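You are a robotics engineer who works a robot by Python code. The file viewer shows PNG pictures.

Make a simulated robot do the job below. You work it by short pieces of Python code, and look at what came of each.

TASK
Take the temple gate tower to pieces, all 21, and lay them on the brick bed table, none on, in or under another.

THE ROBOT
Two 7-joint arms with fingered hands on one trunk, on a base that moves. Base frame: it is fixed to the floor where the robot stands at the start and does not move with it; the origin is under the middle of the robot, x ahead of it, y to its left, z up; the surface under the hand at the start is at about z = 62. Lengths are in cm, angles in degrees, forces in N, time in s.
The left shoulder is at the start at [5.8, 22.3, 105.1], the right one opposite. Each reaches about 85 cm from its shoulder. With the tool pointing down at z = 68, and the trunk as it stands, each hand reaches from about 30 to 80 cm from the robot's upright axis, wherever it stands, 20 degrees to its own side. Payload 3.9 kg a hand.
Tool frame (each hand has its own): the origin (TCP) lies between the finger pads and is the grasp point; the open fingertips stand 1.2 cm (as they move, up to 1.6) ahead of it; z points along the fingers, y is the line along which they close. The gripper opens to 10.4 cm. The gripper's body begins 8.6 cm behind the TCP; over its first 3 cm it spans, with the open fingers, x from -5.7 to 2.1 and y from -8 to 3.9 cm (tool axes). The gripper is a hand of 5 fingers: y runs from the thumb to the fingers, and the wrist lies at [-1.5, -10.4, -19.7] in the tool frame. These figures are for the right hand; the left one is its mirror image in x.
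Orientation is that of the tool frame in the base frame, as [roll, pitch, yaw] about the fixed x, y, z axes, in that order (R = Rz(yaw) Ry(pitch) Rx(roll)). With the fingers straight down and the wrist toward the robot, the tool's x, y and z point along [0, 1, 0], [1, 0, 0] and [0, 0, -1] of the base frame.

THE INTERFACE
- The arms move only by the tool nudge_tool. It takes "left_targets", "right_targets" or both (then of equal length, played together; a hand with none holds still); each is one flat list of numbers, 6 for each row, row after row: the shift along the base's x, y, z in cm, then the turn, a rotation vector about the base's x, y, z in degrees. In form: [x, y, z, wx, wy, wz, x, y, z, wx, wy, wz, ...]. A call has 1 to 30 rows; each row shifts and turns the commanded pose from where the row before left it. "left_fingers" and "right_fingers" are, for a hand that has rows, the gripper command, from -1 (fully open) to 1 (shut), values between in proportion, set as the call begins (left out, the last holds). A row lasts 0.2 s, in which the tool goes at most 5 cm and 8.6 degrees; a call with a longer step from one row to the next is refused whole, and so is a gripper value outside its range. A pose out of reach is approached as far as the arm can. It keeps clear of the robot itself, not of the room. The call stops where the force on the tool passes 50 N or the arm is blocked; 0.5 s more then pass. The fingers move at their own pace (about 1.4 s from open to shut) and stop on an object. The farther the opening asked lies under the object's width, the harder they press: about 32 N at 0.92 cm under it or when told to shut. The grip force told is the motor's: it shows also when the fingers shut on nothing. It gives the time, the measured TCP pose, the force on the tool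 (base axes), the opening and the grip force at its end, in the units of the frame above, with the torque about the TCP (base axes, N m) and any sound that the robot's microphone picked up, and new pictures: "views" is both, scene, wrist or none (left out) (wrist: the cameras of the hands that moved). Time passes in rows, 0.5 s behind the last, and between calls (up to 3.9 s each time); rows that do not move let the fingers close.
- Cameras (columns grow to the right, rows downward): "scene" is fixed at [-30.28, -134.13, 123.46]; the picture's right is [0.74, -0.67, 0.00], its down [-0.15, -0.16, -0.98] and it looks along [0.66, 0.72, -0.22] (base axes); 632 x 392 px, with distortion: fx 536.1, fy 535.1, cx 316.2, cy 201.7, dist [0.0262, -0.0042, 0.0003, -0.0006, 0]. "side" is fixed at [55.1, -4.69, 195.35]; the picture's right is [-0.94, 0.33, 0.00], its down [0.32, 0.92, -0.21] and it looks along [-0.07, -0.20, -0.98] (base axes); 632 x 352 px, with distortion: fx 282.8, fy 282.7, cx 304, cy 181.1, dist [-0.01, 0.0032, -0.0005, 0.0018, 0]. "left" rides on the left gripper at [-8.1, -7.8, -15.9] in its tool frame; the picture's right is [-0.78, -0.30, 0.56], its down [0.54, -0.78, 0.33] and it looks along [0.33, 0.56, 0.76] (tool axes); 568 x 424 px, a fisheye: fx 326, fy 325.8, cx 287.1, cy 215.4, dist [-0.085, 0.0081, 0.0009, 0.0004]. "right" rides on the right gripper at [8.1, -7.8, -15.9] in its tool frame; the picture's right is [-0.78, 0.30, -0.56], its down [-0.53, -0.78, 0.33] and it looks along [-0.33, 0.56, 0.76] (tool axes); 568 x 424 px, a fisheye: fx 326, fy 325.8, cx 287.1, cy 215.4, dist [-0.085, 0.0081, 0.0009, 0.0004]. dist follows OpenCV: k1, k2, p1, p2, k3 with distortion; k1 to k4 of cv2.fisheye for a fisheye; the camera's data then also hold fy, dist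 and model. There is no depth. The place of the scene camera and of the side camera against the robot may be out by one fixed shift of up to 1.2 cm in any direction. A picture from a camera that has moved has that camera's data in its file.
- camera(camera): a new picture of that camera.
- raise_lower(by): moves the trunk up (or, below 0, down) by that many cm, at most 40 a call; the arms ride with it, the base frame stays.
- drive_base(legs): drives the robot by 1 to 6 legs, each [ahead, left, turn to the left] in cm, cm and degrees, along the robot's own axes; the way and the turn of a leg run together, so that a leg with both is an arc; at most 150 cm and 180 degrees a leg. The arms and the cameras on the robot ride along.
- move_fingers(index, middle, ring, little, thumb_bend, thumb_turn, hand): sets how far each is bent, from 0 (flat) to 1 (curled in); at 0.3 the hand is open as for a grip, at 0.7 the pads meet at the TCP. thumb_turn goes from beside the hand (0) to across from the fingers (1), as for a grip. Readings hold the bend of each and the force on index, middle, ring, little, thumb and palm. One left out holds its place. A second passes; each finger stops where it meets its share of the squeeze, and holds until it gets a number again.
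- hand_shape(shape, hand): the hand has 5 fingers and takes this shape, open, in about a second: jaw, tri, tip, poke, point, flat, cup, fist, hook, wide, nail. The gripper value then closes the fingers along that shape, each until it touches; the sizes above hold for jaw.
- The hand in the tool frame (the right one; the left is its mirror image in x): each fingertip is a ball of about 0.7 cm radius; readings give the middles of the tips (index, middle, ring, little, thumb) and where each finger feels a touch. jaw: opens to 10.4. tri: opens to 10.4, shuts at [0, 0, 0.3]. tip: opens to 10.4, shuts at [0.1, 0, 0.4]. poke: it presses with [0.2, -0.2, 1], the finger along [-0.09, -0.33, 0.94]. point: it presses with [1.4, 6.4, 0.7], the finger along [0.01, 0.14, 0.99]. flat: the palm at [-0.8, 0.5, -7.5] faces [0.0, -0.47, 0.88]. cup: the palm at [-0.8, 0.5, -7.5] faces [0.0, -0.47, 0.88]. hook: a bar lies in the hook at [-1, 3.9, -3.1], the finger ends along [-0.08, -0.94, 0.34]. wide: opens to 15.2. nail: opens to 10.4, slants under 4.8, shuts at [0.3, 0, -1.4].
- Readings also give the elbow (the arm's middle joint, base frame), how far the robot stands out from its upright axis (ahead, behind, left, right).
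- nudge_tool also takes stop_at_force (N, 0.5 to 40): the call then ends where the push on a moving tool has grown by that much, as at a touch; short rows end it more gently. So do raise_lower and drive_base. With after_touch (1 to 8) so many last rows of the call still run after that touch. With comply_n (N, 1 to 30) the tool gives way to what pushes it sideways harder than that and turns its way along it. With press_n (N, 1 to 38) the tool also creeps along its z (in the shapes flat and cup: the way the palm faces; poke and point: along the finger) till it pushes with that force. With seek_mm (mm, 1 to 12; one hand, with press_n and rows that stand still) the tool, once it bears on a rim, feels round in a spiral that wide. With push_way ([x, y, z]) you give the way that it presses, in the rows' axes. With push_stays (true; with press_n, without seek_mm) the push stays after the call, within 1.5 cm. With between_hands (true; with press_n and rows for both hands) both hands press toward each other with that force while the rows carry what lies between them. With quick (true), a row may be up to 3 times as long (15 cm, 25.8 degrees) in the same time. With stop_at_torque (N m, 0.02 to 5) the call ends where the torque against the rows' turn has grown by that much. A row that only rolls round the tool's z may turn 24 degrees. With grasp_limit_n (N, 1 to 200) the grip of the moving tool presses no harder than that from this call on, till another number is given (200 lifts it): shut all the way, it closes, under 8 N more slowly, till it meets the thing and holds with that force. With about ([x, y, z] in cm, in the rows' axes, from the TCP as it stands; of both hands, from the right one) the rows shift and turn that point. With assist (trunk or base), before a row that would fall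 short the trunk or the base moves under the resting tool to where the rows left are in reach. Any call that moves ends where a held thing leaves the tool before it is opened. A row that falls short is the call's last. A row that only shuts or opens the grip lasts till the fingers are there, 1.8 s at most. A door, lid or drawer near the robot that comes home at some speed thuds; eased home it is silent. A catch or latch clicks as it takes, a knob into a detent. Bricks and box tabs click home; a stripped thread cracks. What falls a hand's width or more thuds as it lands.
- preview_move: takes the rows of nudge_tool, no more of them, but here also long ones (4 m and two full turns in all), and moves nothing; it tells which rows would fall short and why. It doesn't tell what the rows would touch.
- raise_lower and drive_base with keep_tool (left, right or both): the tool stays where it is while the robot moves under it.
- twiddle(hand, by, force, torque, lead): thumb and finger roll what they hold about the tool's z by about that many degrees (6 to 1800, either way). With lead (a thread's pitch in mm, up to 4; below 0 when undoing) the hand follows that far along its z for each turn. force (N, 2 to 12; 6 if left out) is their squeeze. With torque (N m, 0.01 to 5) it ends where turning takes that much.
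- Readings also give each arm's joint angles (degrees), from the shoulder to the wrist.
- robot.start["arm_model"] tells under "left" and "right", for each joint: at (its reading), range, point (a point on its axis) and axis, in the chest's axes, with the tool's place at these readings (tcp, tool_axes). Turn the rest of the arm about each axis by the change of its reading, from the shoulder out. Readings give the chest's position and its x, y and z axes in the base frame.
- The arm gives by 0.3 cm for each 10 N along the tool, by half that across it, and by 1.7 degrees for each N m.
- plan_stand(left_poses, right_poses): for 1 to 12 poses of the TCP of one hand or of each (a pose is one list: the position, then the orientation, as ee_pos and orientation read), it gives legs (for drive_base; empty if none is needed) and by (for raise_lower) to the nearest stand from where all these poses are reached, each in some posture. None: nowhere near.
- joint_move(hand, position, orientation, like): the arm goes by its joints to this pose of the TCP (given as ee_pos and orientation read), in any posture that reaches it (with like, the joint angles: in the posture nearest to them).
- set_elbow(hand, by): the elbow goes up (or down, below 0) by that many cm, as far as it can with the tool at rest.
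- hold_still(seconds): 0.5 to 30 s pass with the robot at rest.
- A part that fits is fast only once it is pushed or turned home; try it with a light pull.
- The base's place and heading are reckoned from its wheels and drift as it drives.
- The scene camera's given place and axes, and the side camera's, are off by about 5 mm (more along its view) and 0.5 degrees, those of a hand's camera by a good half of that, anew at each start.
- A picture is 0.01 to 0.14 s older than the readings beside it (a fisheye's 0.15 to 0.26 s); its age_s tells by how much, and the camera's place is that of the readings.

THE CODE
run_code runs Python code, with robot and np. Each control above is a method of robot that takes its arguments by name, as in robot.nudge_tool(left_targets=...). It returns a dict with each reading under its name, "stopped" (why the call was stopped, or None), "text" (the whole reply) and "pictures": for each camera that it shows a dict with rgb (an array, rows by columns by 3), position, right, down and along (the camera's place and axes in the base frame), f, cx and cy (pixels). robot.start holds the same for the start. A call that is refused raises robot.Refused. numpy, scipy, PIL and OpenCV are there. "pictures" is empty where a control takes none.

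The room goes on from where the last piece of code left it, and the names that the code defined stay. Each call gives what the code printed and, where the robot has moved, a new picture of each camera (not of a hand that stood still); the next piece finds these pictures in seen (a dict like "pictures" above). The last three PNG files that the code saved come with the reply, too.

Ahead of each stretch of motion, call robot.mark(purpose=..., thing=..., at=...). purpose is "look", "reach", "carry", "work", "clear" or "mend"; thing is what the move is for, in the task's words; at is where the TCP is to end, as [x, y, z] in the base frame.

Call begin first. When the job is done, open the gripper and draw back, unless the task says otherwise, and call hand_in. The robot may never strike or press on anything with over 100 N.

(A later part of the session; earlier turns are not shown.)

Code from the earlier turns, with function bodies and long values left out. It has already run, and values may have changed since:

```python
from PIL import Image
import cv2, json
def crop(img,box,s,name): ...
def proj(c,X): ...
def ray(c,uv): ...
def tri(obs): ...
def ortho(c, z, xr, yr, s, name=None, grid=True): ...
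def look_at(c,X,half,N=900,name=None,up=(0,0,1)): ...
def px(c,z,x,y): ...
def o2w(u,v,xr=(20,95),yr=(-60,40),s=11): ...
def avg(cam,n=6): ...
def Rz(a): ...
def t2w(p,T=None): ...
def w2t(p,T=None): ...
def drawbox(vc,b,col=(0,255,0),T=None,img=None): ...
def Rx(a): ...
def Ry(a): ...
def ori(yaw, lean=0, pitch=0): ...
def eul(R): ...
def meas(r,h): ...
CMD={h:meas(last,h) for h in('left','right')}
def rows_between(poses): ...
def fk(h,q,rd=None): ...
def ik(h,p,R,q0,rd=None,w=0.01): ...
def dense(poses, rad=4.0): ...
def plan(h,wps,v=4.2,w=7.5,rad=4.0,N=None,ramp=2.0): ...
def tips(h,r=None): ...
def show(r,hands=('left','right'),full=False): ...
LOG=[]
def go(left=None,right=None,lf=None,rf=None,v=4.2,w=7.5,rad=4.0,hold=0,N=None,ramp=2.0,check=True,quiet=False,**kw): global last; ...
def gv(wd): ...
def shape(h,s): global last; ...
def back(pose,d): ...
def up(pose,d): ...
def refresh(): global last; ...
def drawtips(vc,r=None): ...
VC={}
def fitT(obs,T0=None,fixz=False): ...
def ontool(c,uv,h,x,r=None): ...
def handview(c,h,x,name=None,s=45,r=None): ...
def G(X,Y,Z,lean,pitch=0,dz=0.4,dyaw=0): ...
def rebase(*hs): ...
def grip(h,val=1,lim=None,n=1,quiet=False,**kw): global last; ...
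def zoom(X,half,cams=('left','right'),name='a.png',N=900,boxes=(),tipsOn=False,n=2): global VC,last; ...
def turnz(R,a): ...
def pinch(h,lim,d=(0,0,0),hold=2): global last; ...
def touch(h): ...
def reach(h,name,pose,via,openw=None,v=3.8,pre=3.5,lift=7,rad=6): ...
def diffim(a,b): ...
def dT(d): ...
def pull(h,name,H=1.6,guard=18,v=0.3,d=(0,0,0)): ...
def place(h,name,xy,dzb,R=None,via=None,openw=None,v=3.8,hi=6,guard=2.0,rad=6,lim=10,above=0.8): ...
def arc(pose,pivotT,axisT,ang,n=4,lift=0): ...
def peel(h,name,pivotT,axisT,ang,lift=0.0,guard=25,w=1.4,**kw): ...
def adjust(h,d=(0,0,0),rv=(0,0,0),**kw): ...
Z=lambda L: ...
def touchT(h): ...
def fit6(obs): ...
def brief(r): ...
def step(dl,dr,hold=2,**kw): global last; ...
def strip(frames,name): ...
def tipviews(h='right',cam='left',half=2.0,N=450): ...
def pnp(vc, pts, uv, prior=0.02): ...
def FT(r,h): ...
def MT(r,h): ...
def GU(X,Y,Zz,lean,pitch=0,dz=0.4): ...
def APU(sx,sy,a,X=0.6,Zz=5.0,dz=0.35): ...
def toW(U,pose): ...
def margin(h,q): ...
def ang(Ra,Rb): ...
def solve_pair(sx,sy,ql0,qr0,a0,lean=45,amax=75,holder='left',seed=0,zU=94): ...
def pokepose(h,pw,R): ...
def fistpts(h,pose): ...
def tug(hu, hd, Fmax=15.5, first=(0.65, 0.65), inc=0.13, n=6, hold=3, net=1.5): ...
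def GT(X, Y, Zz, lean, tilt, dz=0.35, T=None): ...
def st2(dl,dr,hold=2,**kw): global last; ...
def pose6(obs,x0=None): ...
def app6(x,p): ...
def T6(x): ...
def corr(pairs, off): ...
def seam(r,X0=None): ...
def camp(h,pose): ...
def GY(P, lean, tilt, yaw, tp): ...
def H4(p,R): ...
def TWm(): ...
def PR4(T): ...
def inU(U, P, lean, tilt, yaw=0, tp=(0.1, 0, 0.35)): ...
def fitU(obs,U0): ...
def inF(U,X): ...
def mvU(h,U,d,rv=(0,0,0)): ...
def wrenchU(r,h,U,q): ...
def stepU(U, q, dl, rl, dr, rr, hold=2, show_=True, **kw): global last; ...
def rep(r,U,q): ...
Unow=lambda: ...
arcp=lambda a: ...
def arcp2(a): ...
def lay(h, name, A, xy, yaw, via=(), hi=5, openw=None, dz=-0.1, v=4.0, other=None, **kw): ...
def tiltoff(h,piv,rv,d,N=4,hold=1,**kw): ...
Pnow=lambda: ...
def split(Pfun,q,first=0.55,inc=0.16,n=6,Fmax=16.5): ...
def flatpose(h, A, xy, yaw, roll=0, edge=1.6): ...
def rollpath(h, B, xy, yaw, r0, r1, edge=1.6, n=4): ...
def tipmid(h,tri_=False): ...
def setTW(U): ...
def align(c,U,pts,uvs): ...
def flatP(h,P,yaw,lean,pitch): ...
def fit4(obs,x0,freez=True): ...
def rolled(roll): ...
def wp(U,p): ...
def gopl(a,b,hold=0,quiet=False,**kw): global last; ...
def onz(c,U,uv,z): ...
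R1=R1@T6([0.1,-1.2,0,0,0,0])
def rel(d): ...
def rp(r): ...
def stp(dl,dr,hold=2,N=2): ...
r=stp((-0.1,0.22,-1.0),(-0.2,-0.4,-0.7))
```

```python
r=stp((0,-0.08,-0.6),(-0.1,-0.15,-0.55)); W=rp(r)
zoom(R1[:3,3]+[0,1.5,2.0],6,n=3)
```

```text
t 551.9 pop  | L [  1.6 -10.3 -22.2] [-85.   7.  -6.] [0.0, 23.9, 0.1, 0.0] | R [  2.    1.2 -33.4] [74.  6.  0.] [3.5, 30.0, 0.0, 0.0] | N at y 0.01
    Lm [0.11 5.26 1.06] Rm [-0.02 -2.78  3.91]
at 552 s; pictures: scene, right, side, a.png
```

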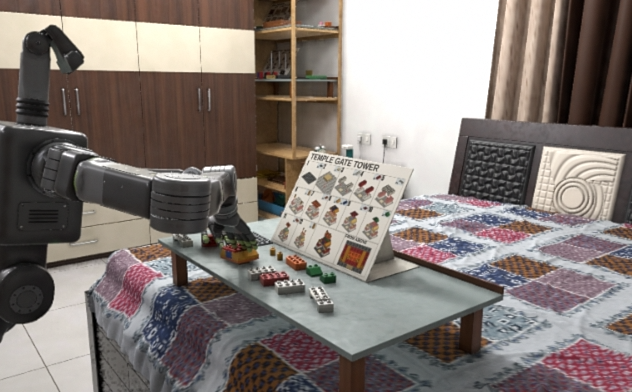

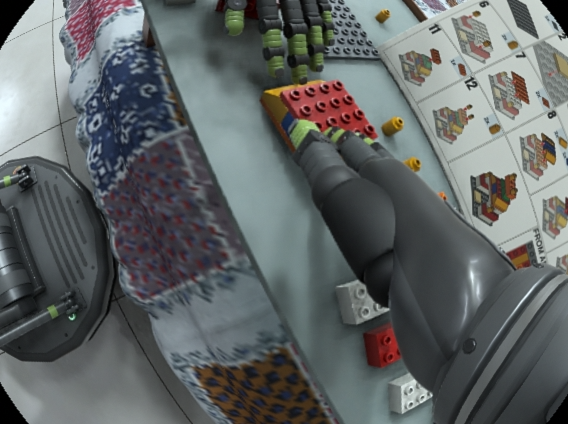

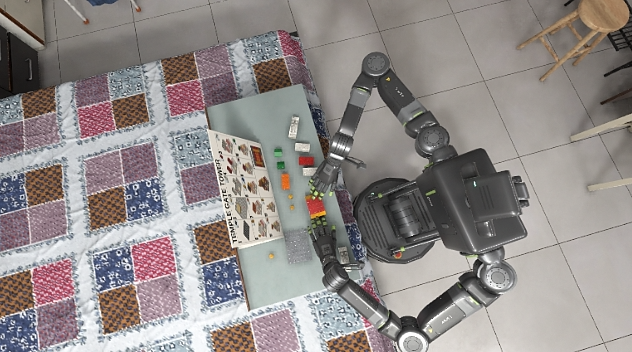

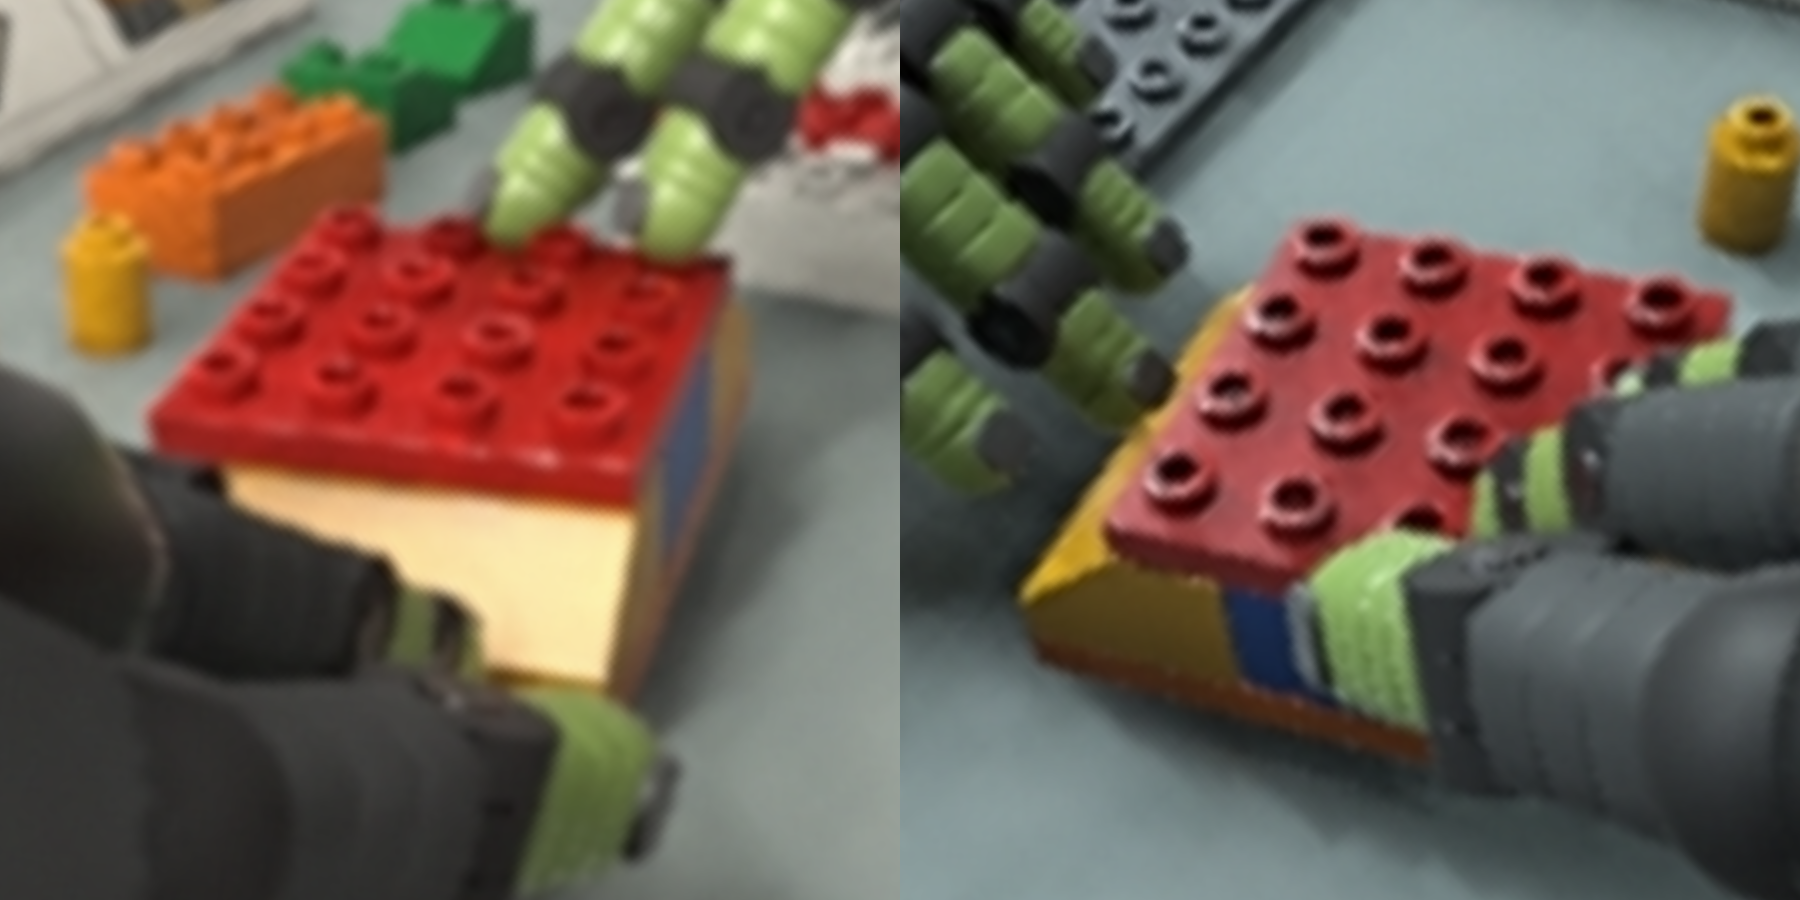

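```python
zoom(wp(R1,(0,0.5,1.2)),6,cams=('left','right'),name='a.png',N=900,n=4)
zoom(wp(R1,(0,0.5,1.2)),12,cams=('scene','side'),name='b.png',N=800,n=6)
Image.fromarray(np.hstack([avg('left',1)['rgb'],avg('right',1)['rgb']])).save('c.png')
for k in ['left','right','scene','side']: print(k,inF(R1,VC[k]['position']).round(1))
```

```text
left [[-10.2  24.7  13.2]]
right [[-16.9  -7.2  21.7]]
scene [[ -60.1 -125.8   46.6]]
side [[  5.9  14.5 118.5]]
at 552 s; pictures: a.png, b.png, c.png
```

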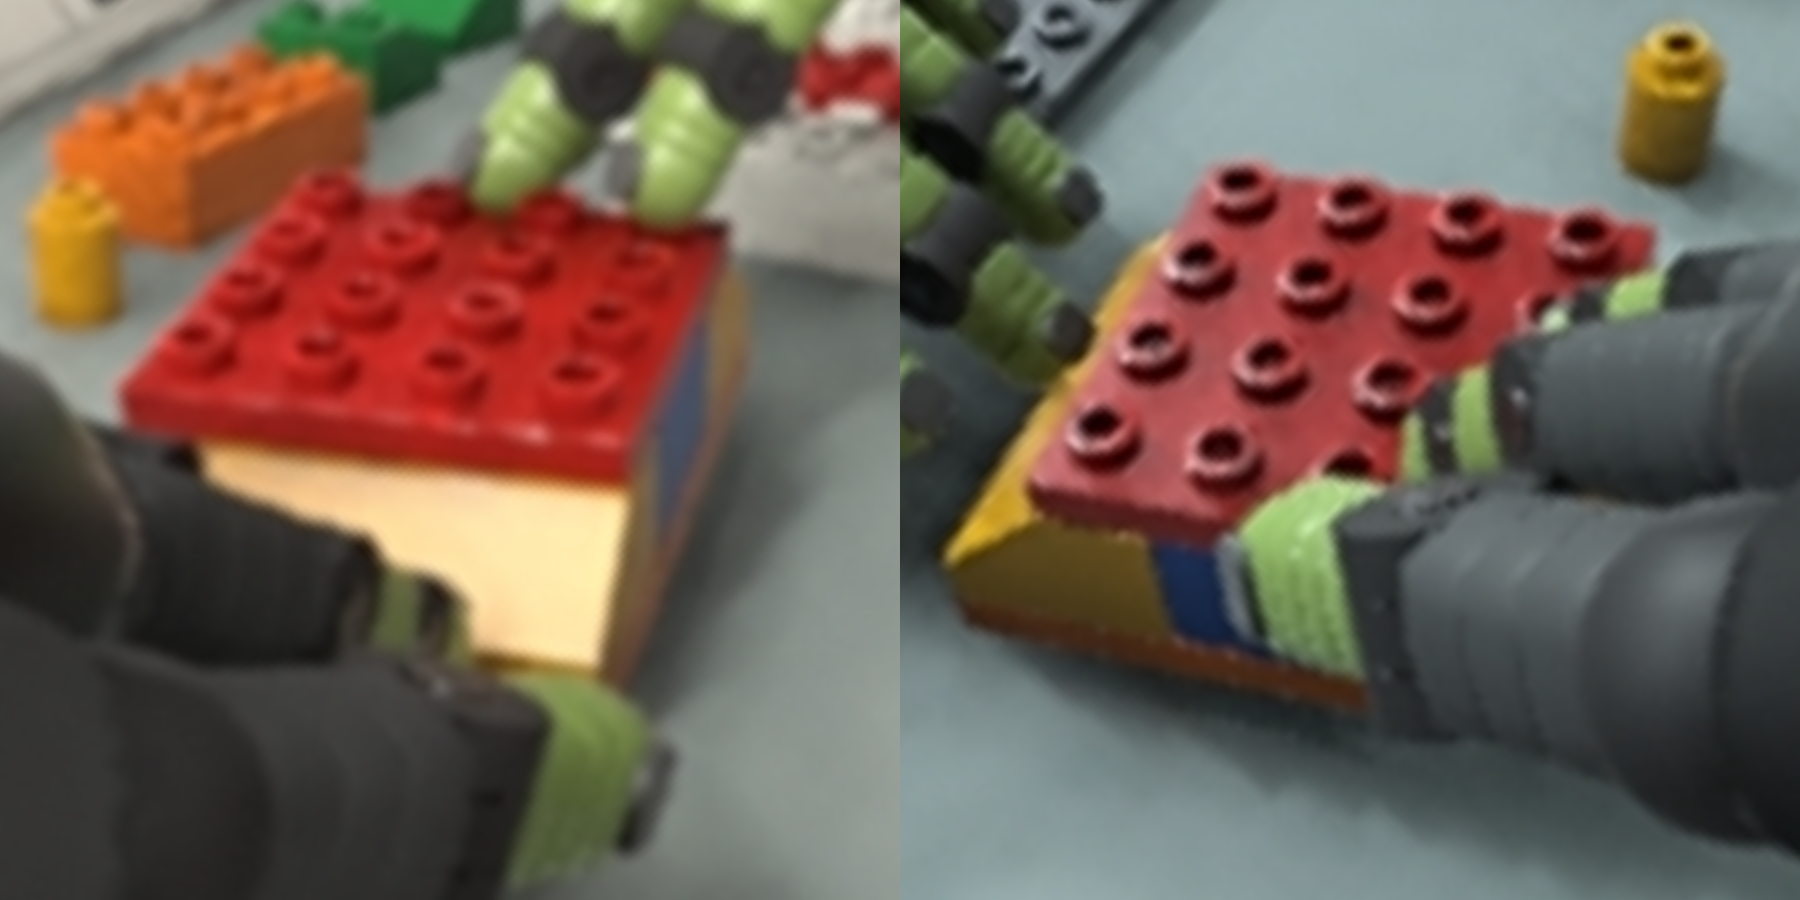

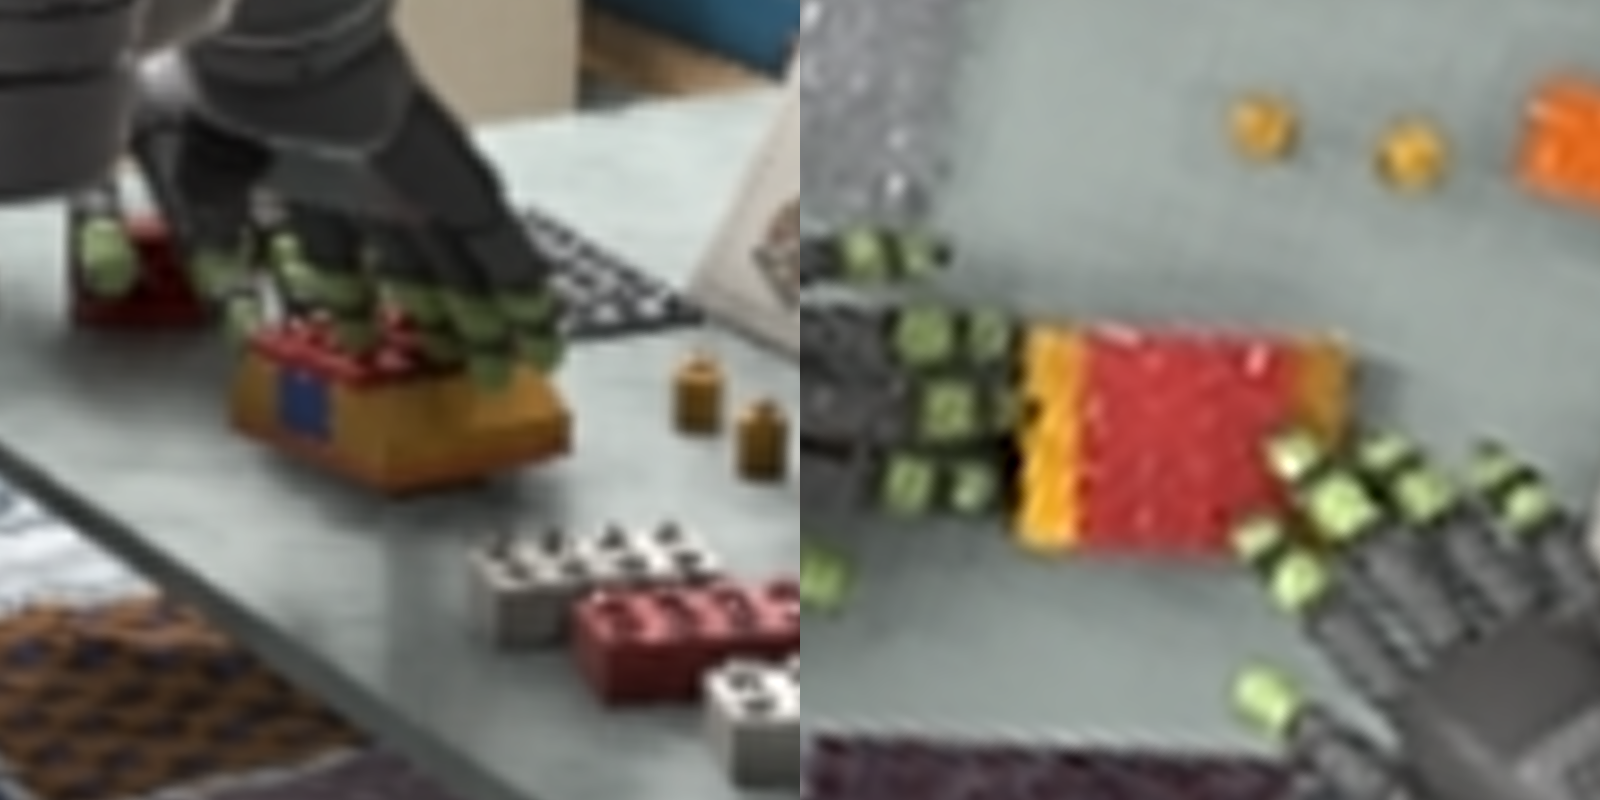

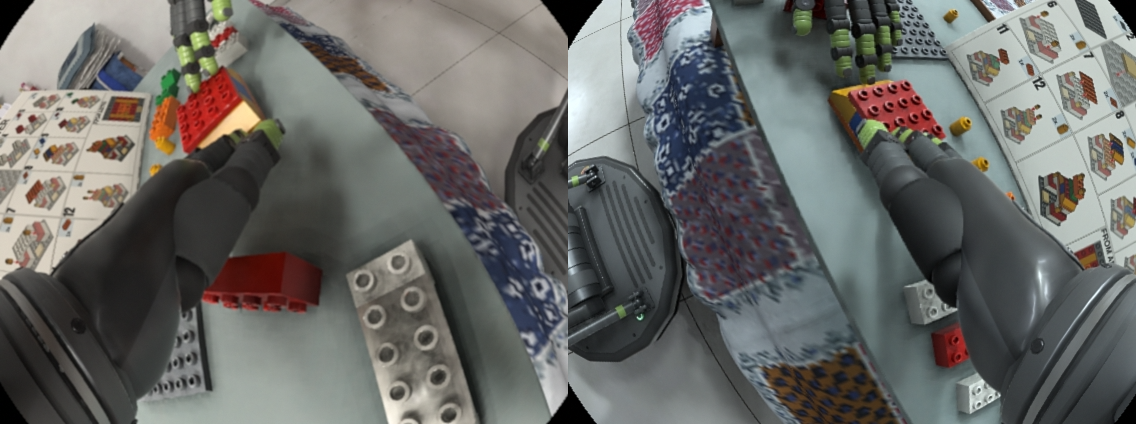

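```python
zs=3.2+0.43
cr,cl=VC['right'],VC['left']
obsR=[(cr,(x,y,zs),np.array(uv)-[900,0]) for (x,y),uv in {(-2.4,2.4):(1103,425),(-.8,2.4):(1151,340),(.8,2.4):(1196,260),(2.4,2.4):(1241,186),(-2.4,.8):(1223,450),(-.8,.8):(1268,360),(.8,.8):(1311,277),(2.4,.8):(1352,202),(-.8,-.8):(1389,378),(.8,-.8):(1428,293),(2.4,-.8):(1468,218),(2.4,-2.4):(1584,233)}.items()]
obsL=[(cl,(x,y,zs),np.array(uv)) for (x,y),uv in {(2.4,2.4):(196,338),(.8,2.4):(322,347),(-.8,2.4):(451,360),(-2.4,2.4):(577,373),(2.4,.8):(245,285),(.8,.8):(364,293),(-.8,.8):(486,303),(-2.4,.8):(605,315),(2.4,-.8):(290,237),(.8,-.8):(403,240),(-.8,-.8):(520,250),(-2.4,-.8):(637,262)}.items()]
Ur=fitU(obsR,R1); Ul=fitU(obsL,R1); Ub=fitU(obsR+obsL,R1)
def drawU(vc,U,segs,col=(0,255,255)):
    im=np.ascontiguousarray(vc['rgb'])
    for a,b in segs:
        pa=proj(vc,wp(U,a))[0]; pb=proj(vc,wp(U,b))[0]
        cv2.line(im,tuple(int(round(v)) for v in pa),tuple(int(round(v)) for v in pb),col,1,cv2.LINE_AA)
    vc['rgb']=im
def boxsegs(x0,x1,y0,y1,z0,z1):
    S=[]
    for y in(y0,y1):
        for z in(z0,z1): S.append(((x0,y,z),(x1,y,z)))
    for x in(x0,x1):
        for z in(z0,z1): S.append(((x,y0,z),(x,y1,z)))
        for y in(y0,y1): S.append(((x,y,z0),(x,y,z1)))
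    return S
front=[((-3.2,-4.8,0),(-3.2,4.8,0)),((-3.2,-4.8,.64),(-3.2,4.8,.64)),((-3.2,-3.2,2.56),(-3.2,3.2,2.56)),((-3.2,-3.2,3.2),(-3.2,3.2,3.2)),((-3.2,1.6,.64),(-3.2,1.6,2.56)),((-3.2,-1.6,.64),(-3.2,-1.6,2.56)),((-3.2,4.8,0),(-3.2,4.8,1.0)),((-3.2,3.2,2.56),(-3.2,4.8,1.0)),((-3.2,3.2,2.56),(3.2,3.2,2.56)),((-3.2,3.2,3.2),(3.2,3.2,3.2)),((-3.2,4.8,1.0),(3.2,4.8,1.0)),((-3.2,4.8,0),(3.2,4.8,0)),((-3.2,0,0),(-3.2,0,.64))]
a=dict(cr);a['rgb']=cr['rgb'].copy();drawU(a,Ur,front)
b=dict(cl);b['rgb']=cl['rgb'].copy();drawU(b,Ul,front)
Image.fromarray(np.hstack([b['rgb'],a['rgb']])).save('a.png')
for U in (Ur,Ul,Ub): print(inF(R1,np.array([wp(U,(0,4.8,0)),wp(U,(0,0,0)),wp(U,(0,-4.8,0))])).round(2).tolist())
```

```text
d [ 0.06  0.14 -0.2  -6.22  0.52  5.63] rms 1.2
  d [ 0.07  0.1   0.06 -5.31  1.16  5.99] rms 1.8
  d [-0.03  0.13 -0.01 -5.27  1.39  6.06] rms 6.2
[[-0.41, 4.88, -0.71], [0.06, 0.14, -0.2], [0.54, -4.61, 0.32]]
[[-0.43, 4.86, -0.38], [0.07, 0.1, 0.06], [0.58, -4.65, 0.49]]
[[-0.54, 4.88, -0.44], [-0.03, 0.13, -0.01], [0.48, -4.62, 0.43]]
at 552 s; pictures: a.png
```

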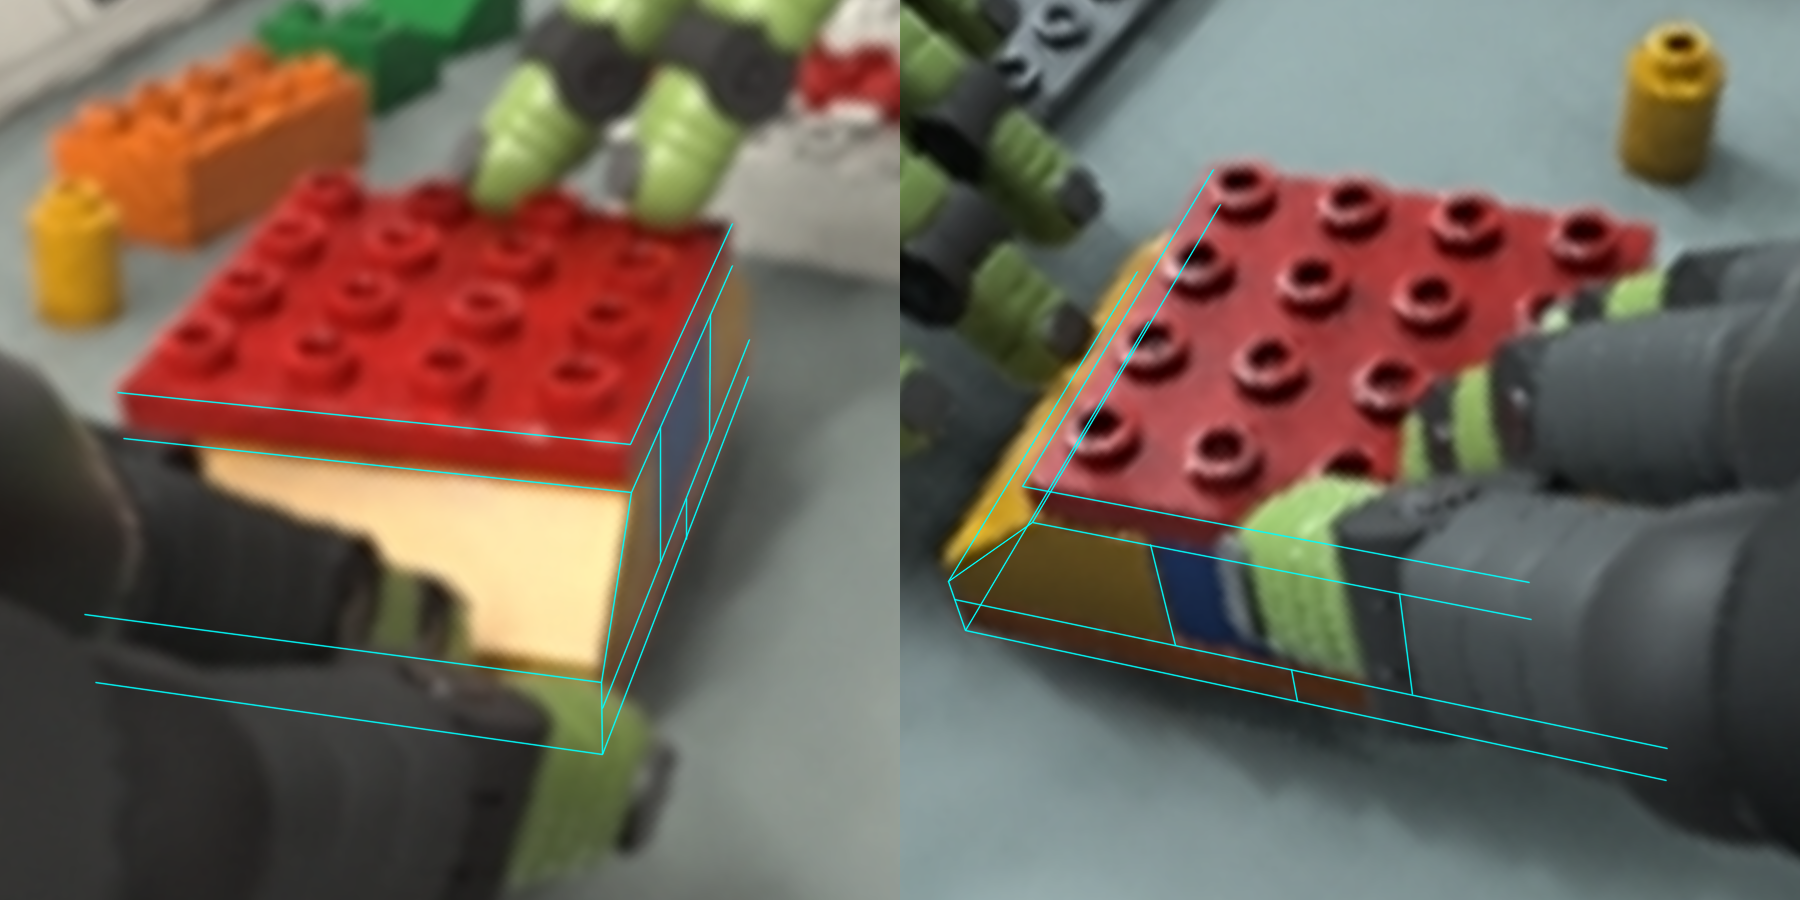

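```python
robot.mark(purpose='work',thing='roof: press the left orange plate and yellow slope out',at=[float(x) for x in CMD['right'][0]-[0,0,0.5]])
r=stp((0,-0.1,0),(0,-0.05,-0.5),hold=3); rp(r)
zoom(wp(R1,(0,0.5,1.2)),6,cams=('left','right'),name='a.png',N=900,n=3)
```

```text
STOPPED: stopped in row 3 (left hand): the force on the tool passed its limit at 62 N (the readings are from after the stop); the commanded pose is now the measured one
L p [48.24 -2.67 74.99] T [-1.14 15.53 -1.26] err [0. 0. 0.] [0. 0. 0.] F [0.3, 3.2, 1.5] M [-0.35, -0.03, 0.02] w 0.0 g 0.0 ff [0.1, 0.9, 0.0, 0.0, 0.1, 0.0]
R p [ 36.68 -26.49  80.2 ] T [-9.18 -9.7   3.95] err [0. 0. 0.] [0. 0. 0.] F [0.3, -1.1, 0.4] M [0.06, -0.05, -0.12] w 9.6 g 0.0 ff [0.1, 0.6, 0.0, 0.0, 0.0, 0.0]
t 552.9  stopped in row 3 (left hand): the force on the tool passed its limit at 62 N (the readings are from after the stop); the commanded pose is now the measured one | L [ 0.2 -3.2 -1.5] [ 5.  6. -1.] [0.1, 0.9, 0.0, 0.0] | R [-0.5  1.  -0.4] [-6. -1. -2.] [0.1, 0.6, 0.0, 0.0] | N at y 0.74
    Lm [0.42 6.04 0.17] Rm [-0.66 -4.37  2.45]
at 553 s; hardest force stop 62 N; pictures: scene, right, left, side, a.png
```

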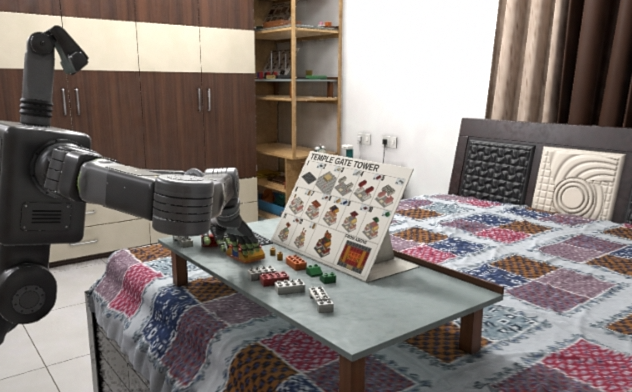

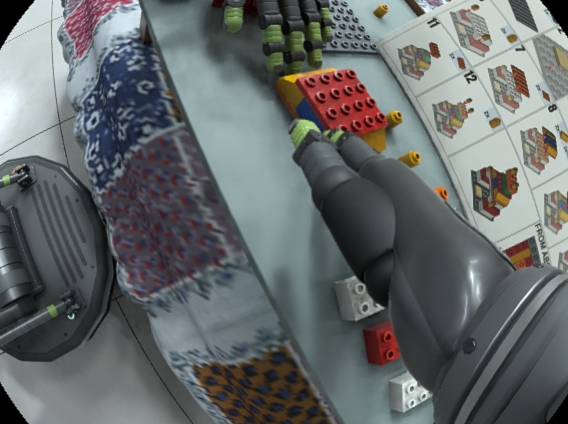

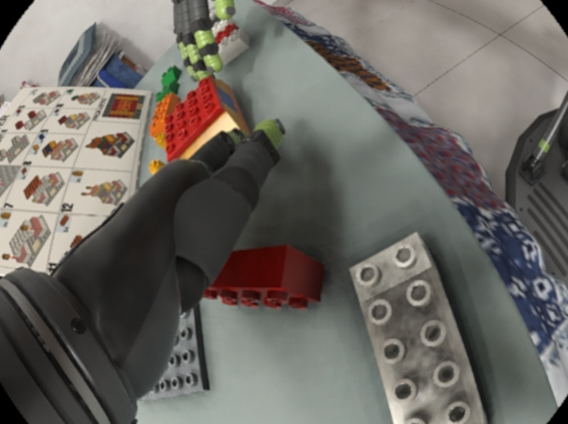

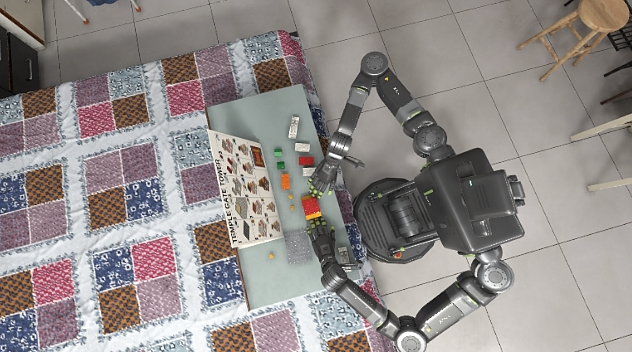

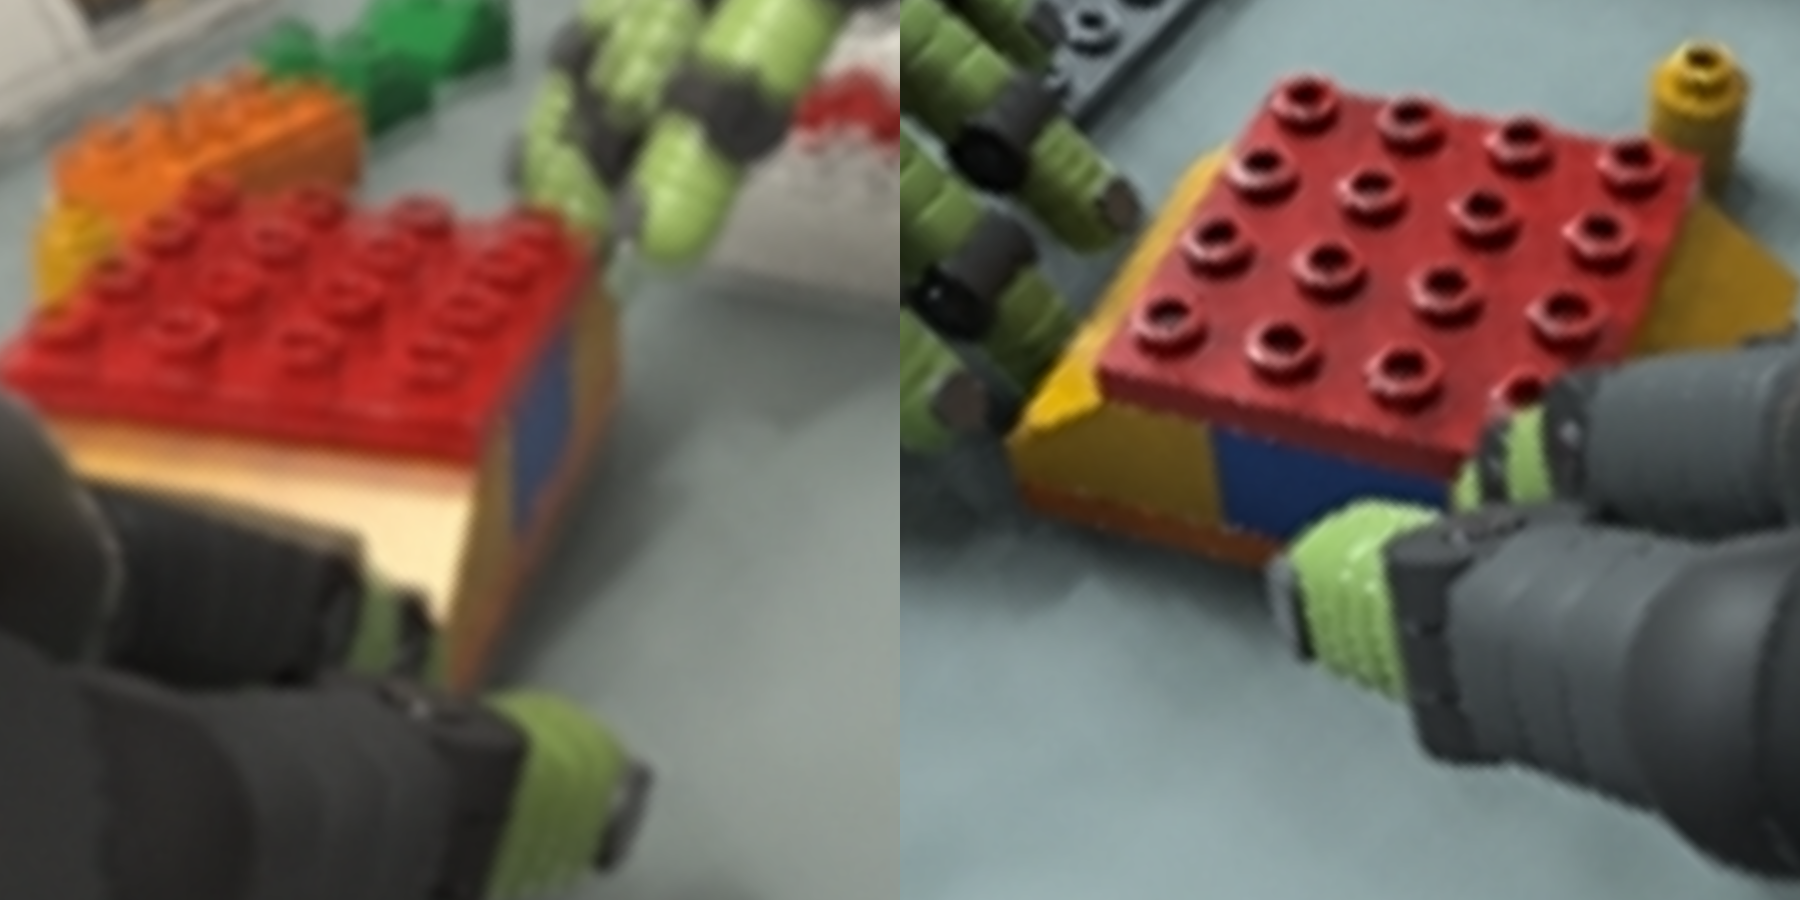

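```python
zoom(wp(R1,(1.3,0.5,1.2)),6.5,cams=('left','right'),name='a.png',N=900,n=5)
zoom(wp(R1,(1.3,0.5,1.2)),12,cams=('scene','side'),name='b.png',N=800,n=8)
```

```text
at 553 s; pictures: a.png, b.png
```

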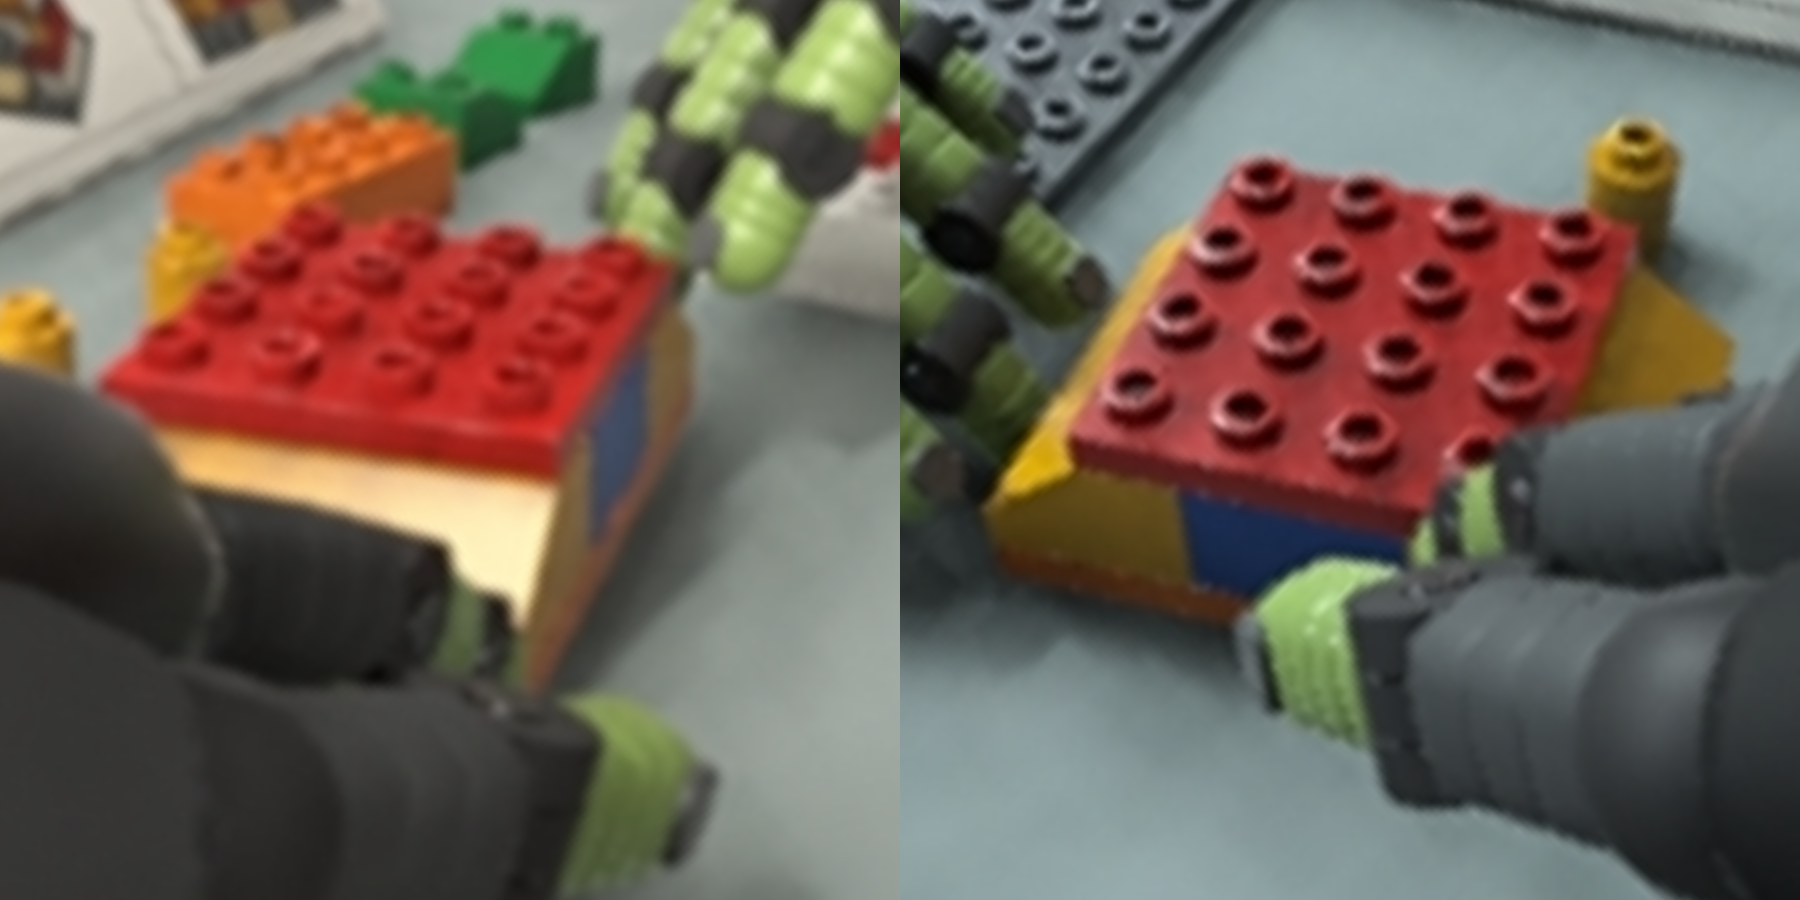

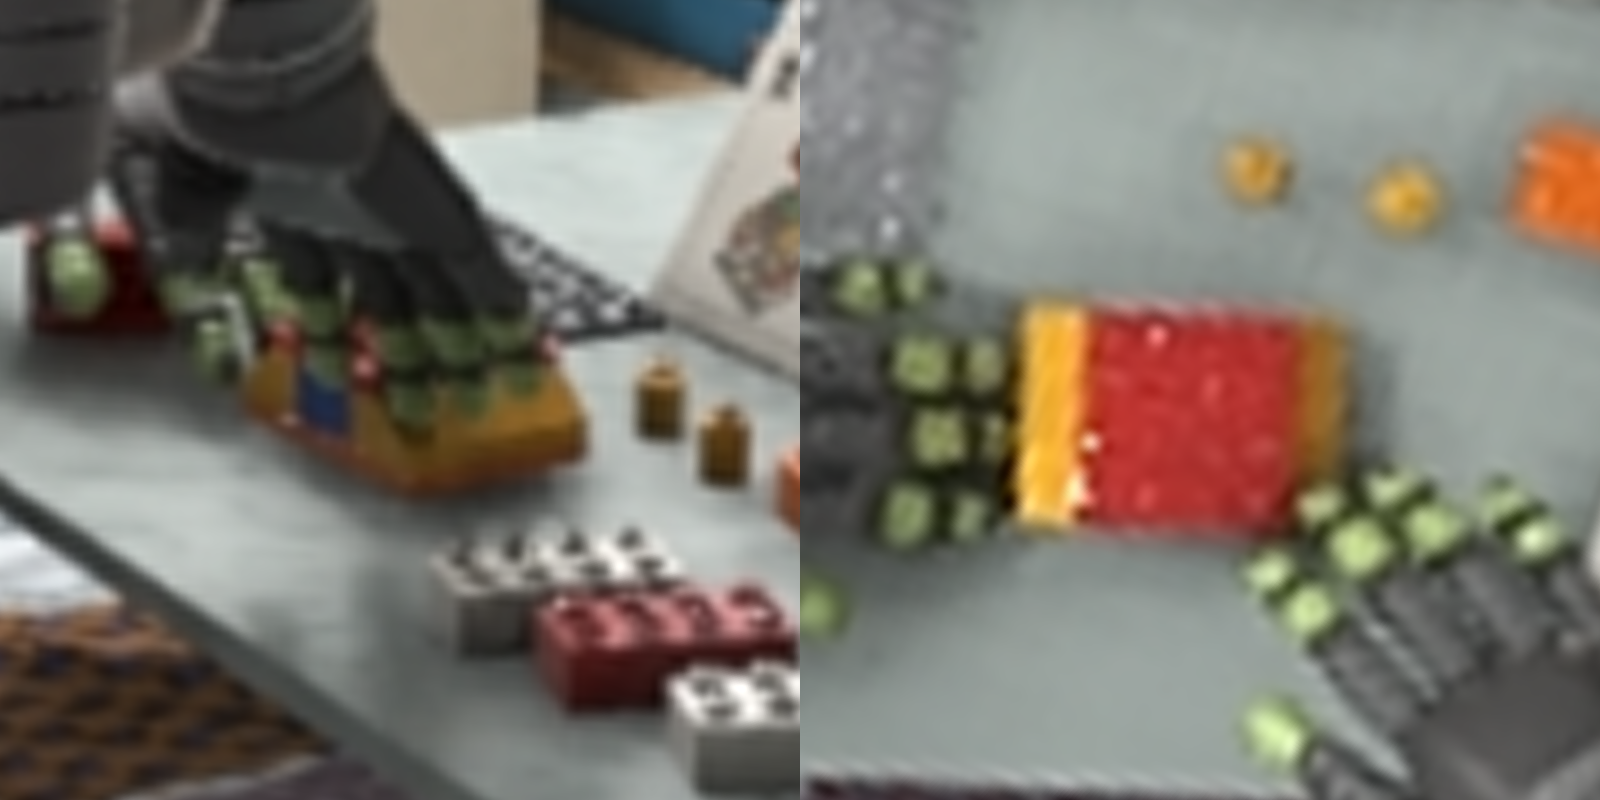

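```python
cr,cl=VC['right'],VC['left']
obsR=[(cr,(x,y,zs),np.array(uv)-[900,0]) for (x,y),uv in {(-2.4,2.4):(1136,387),(-.8,2.4):(1183,309),(.8,2.4):(1223,241),(2.4,2.4):(1262,176),(-2.4,.8):(1246,409),(-.8,.8):(1288,331),(.8,.8):(1327,260),(2.4,.8):(1362,194),(-2.4,-.8):(1359,431),(-.8,-.8):(1399,352),(.8,-.8):(1434,279),(2.4,-.8):(1466,212),(-.8,-2.4):(1513,373),(.8,-2.4):(1544,297),(2.4,-2.4):(1572,229)}.items()]
obsL=[(cl,(x,y,zs),np.array(uv)) for (x,y),uv in {(2.4,2.4):(176,336),(.8,2.4):(286,349),(-.8,2.4):(400,361),(-2.4,2.4):(517,374),(2.4,.8):(227,292),(.8,.8):(331,304),(-.8,.8):(441,316),(-2.4,.8):(552,329),(2.4,-.8):(271,251),(.8,-.8):(371,263),(-.8,-.8):(476,274),(-2.4,-.8):(583,286)}.items()]
Ur=fitU(obsR,R1); Ul=fitU(obsL,R1); Ub=fitU(obsR+obsL,R1)
a=dict(cr);a['rgb']=cr['rgb'].copy();drawU(a,Ur,front)
b=dict(cl);b['rgb']=cl['rgb'].copy();drawU(b,Ul,front)
Image.fromarray(np.hstack([b['rgb'],a['rgb']])).save('a.png')
for U in (Ur,Ul,Ub): print(inF(R1,np.array([wp(U,(0,4.8,0)),wp(U,(0,0,0)),wp(U,(0,-4.8,0))])).round(2).tolist())
for h in('left','right'): print(h,inF(R1,tips(h)).round(2).tolist())
print([ (r['t'],r.get('heard')) for r in LOG[-14:]])
```

```text
d [ 2.09  0.46 -0.3  -3.19 -0.38  5.55] rms 0.7
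  d [ 2.02  0.26 -0.09 -2.85  0.24  6.2 ] rms 0.8
  d [ 1.9   0.42 -0.09 -2.42  0.36  5.82] rms 3.2
[[1.63, 5.23, -0.57], [2.09, 0.46, -0.3], [2.56, -4.31, -0.04]]
[[1.5, 5.03, -0.33], [2.02, 0.26, -0.09], [2.54, -4.51, 0.14]]
[[1.41, 5.19, -0.29], [1.9, 0.42, -0.09], [2.38, -4.35, 0.11]]
left [[-1.85, 6.08, 1.56], [0.42, 6.04, 0.17], [2.58, 6.33, 1.68], [4.6, 8.64, 2.69], [-5.11, 10.26, 3.26]]
right [[-2.12, -2.56, 4.05], [-0.66, -4.37, 2.45], [0.55, -5.86, 3.4], [0.69, -8.99, 4.88], [-6.42, -2.75, 7.23]]
[(527.9, None), (528.9, None), (531.3, None), (534.9, None), (538.9, None), (540.5, None), (542.0, None), (544.2, None), (546.4, None), (547.7, None), (549.2, None), (550.5, 'pop'), (551.9, 'pop'), (552.9, None)]
at 553 s; pictures: a.png
```

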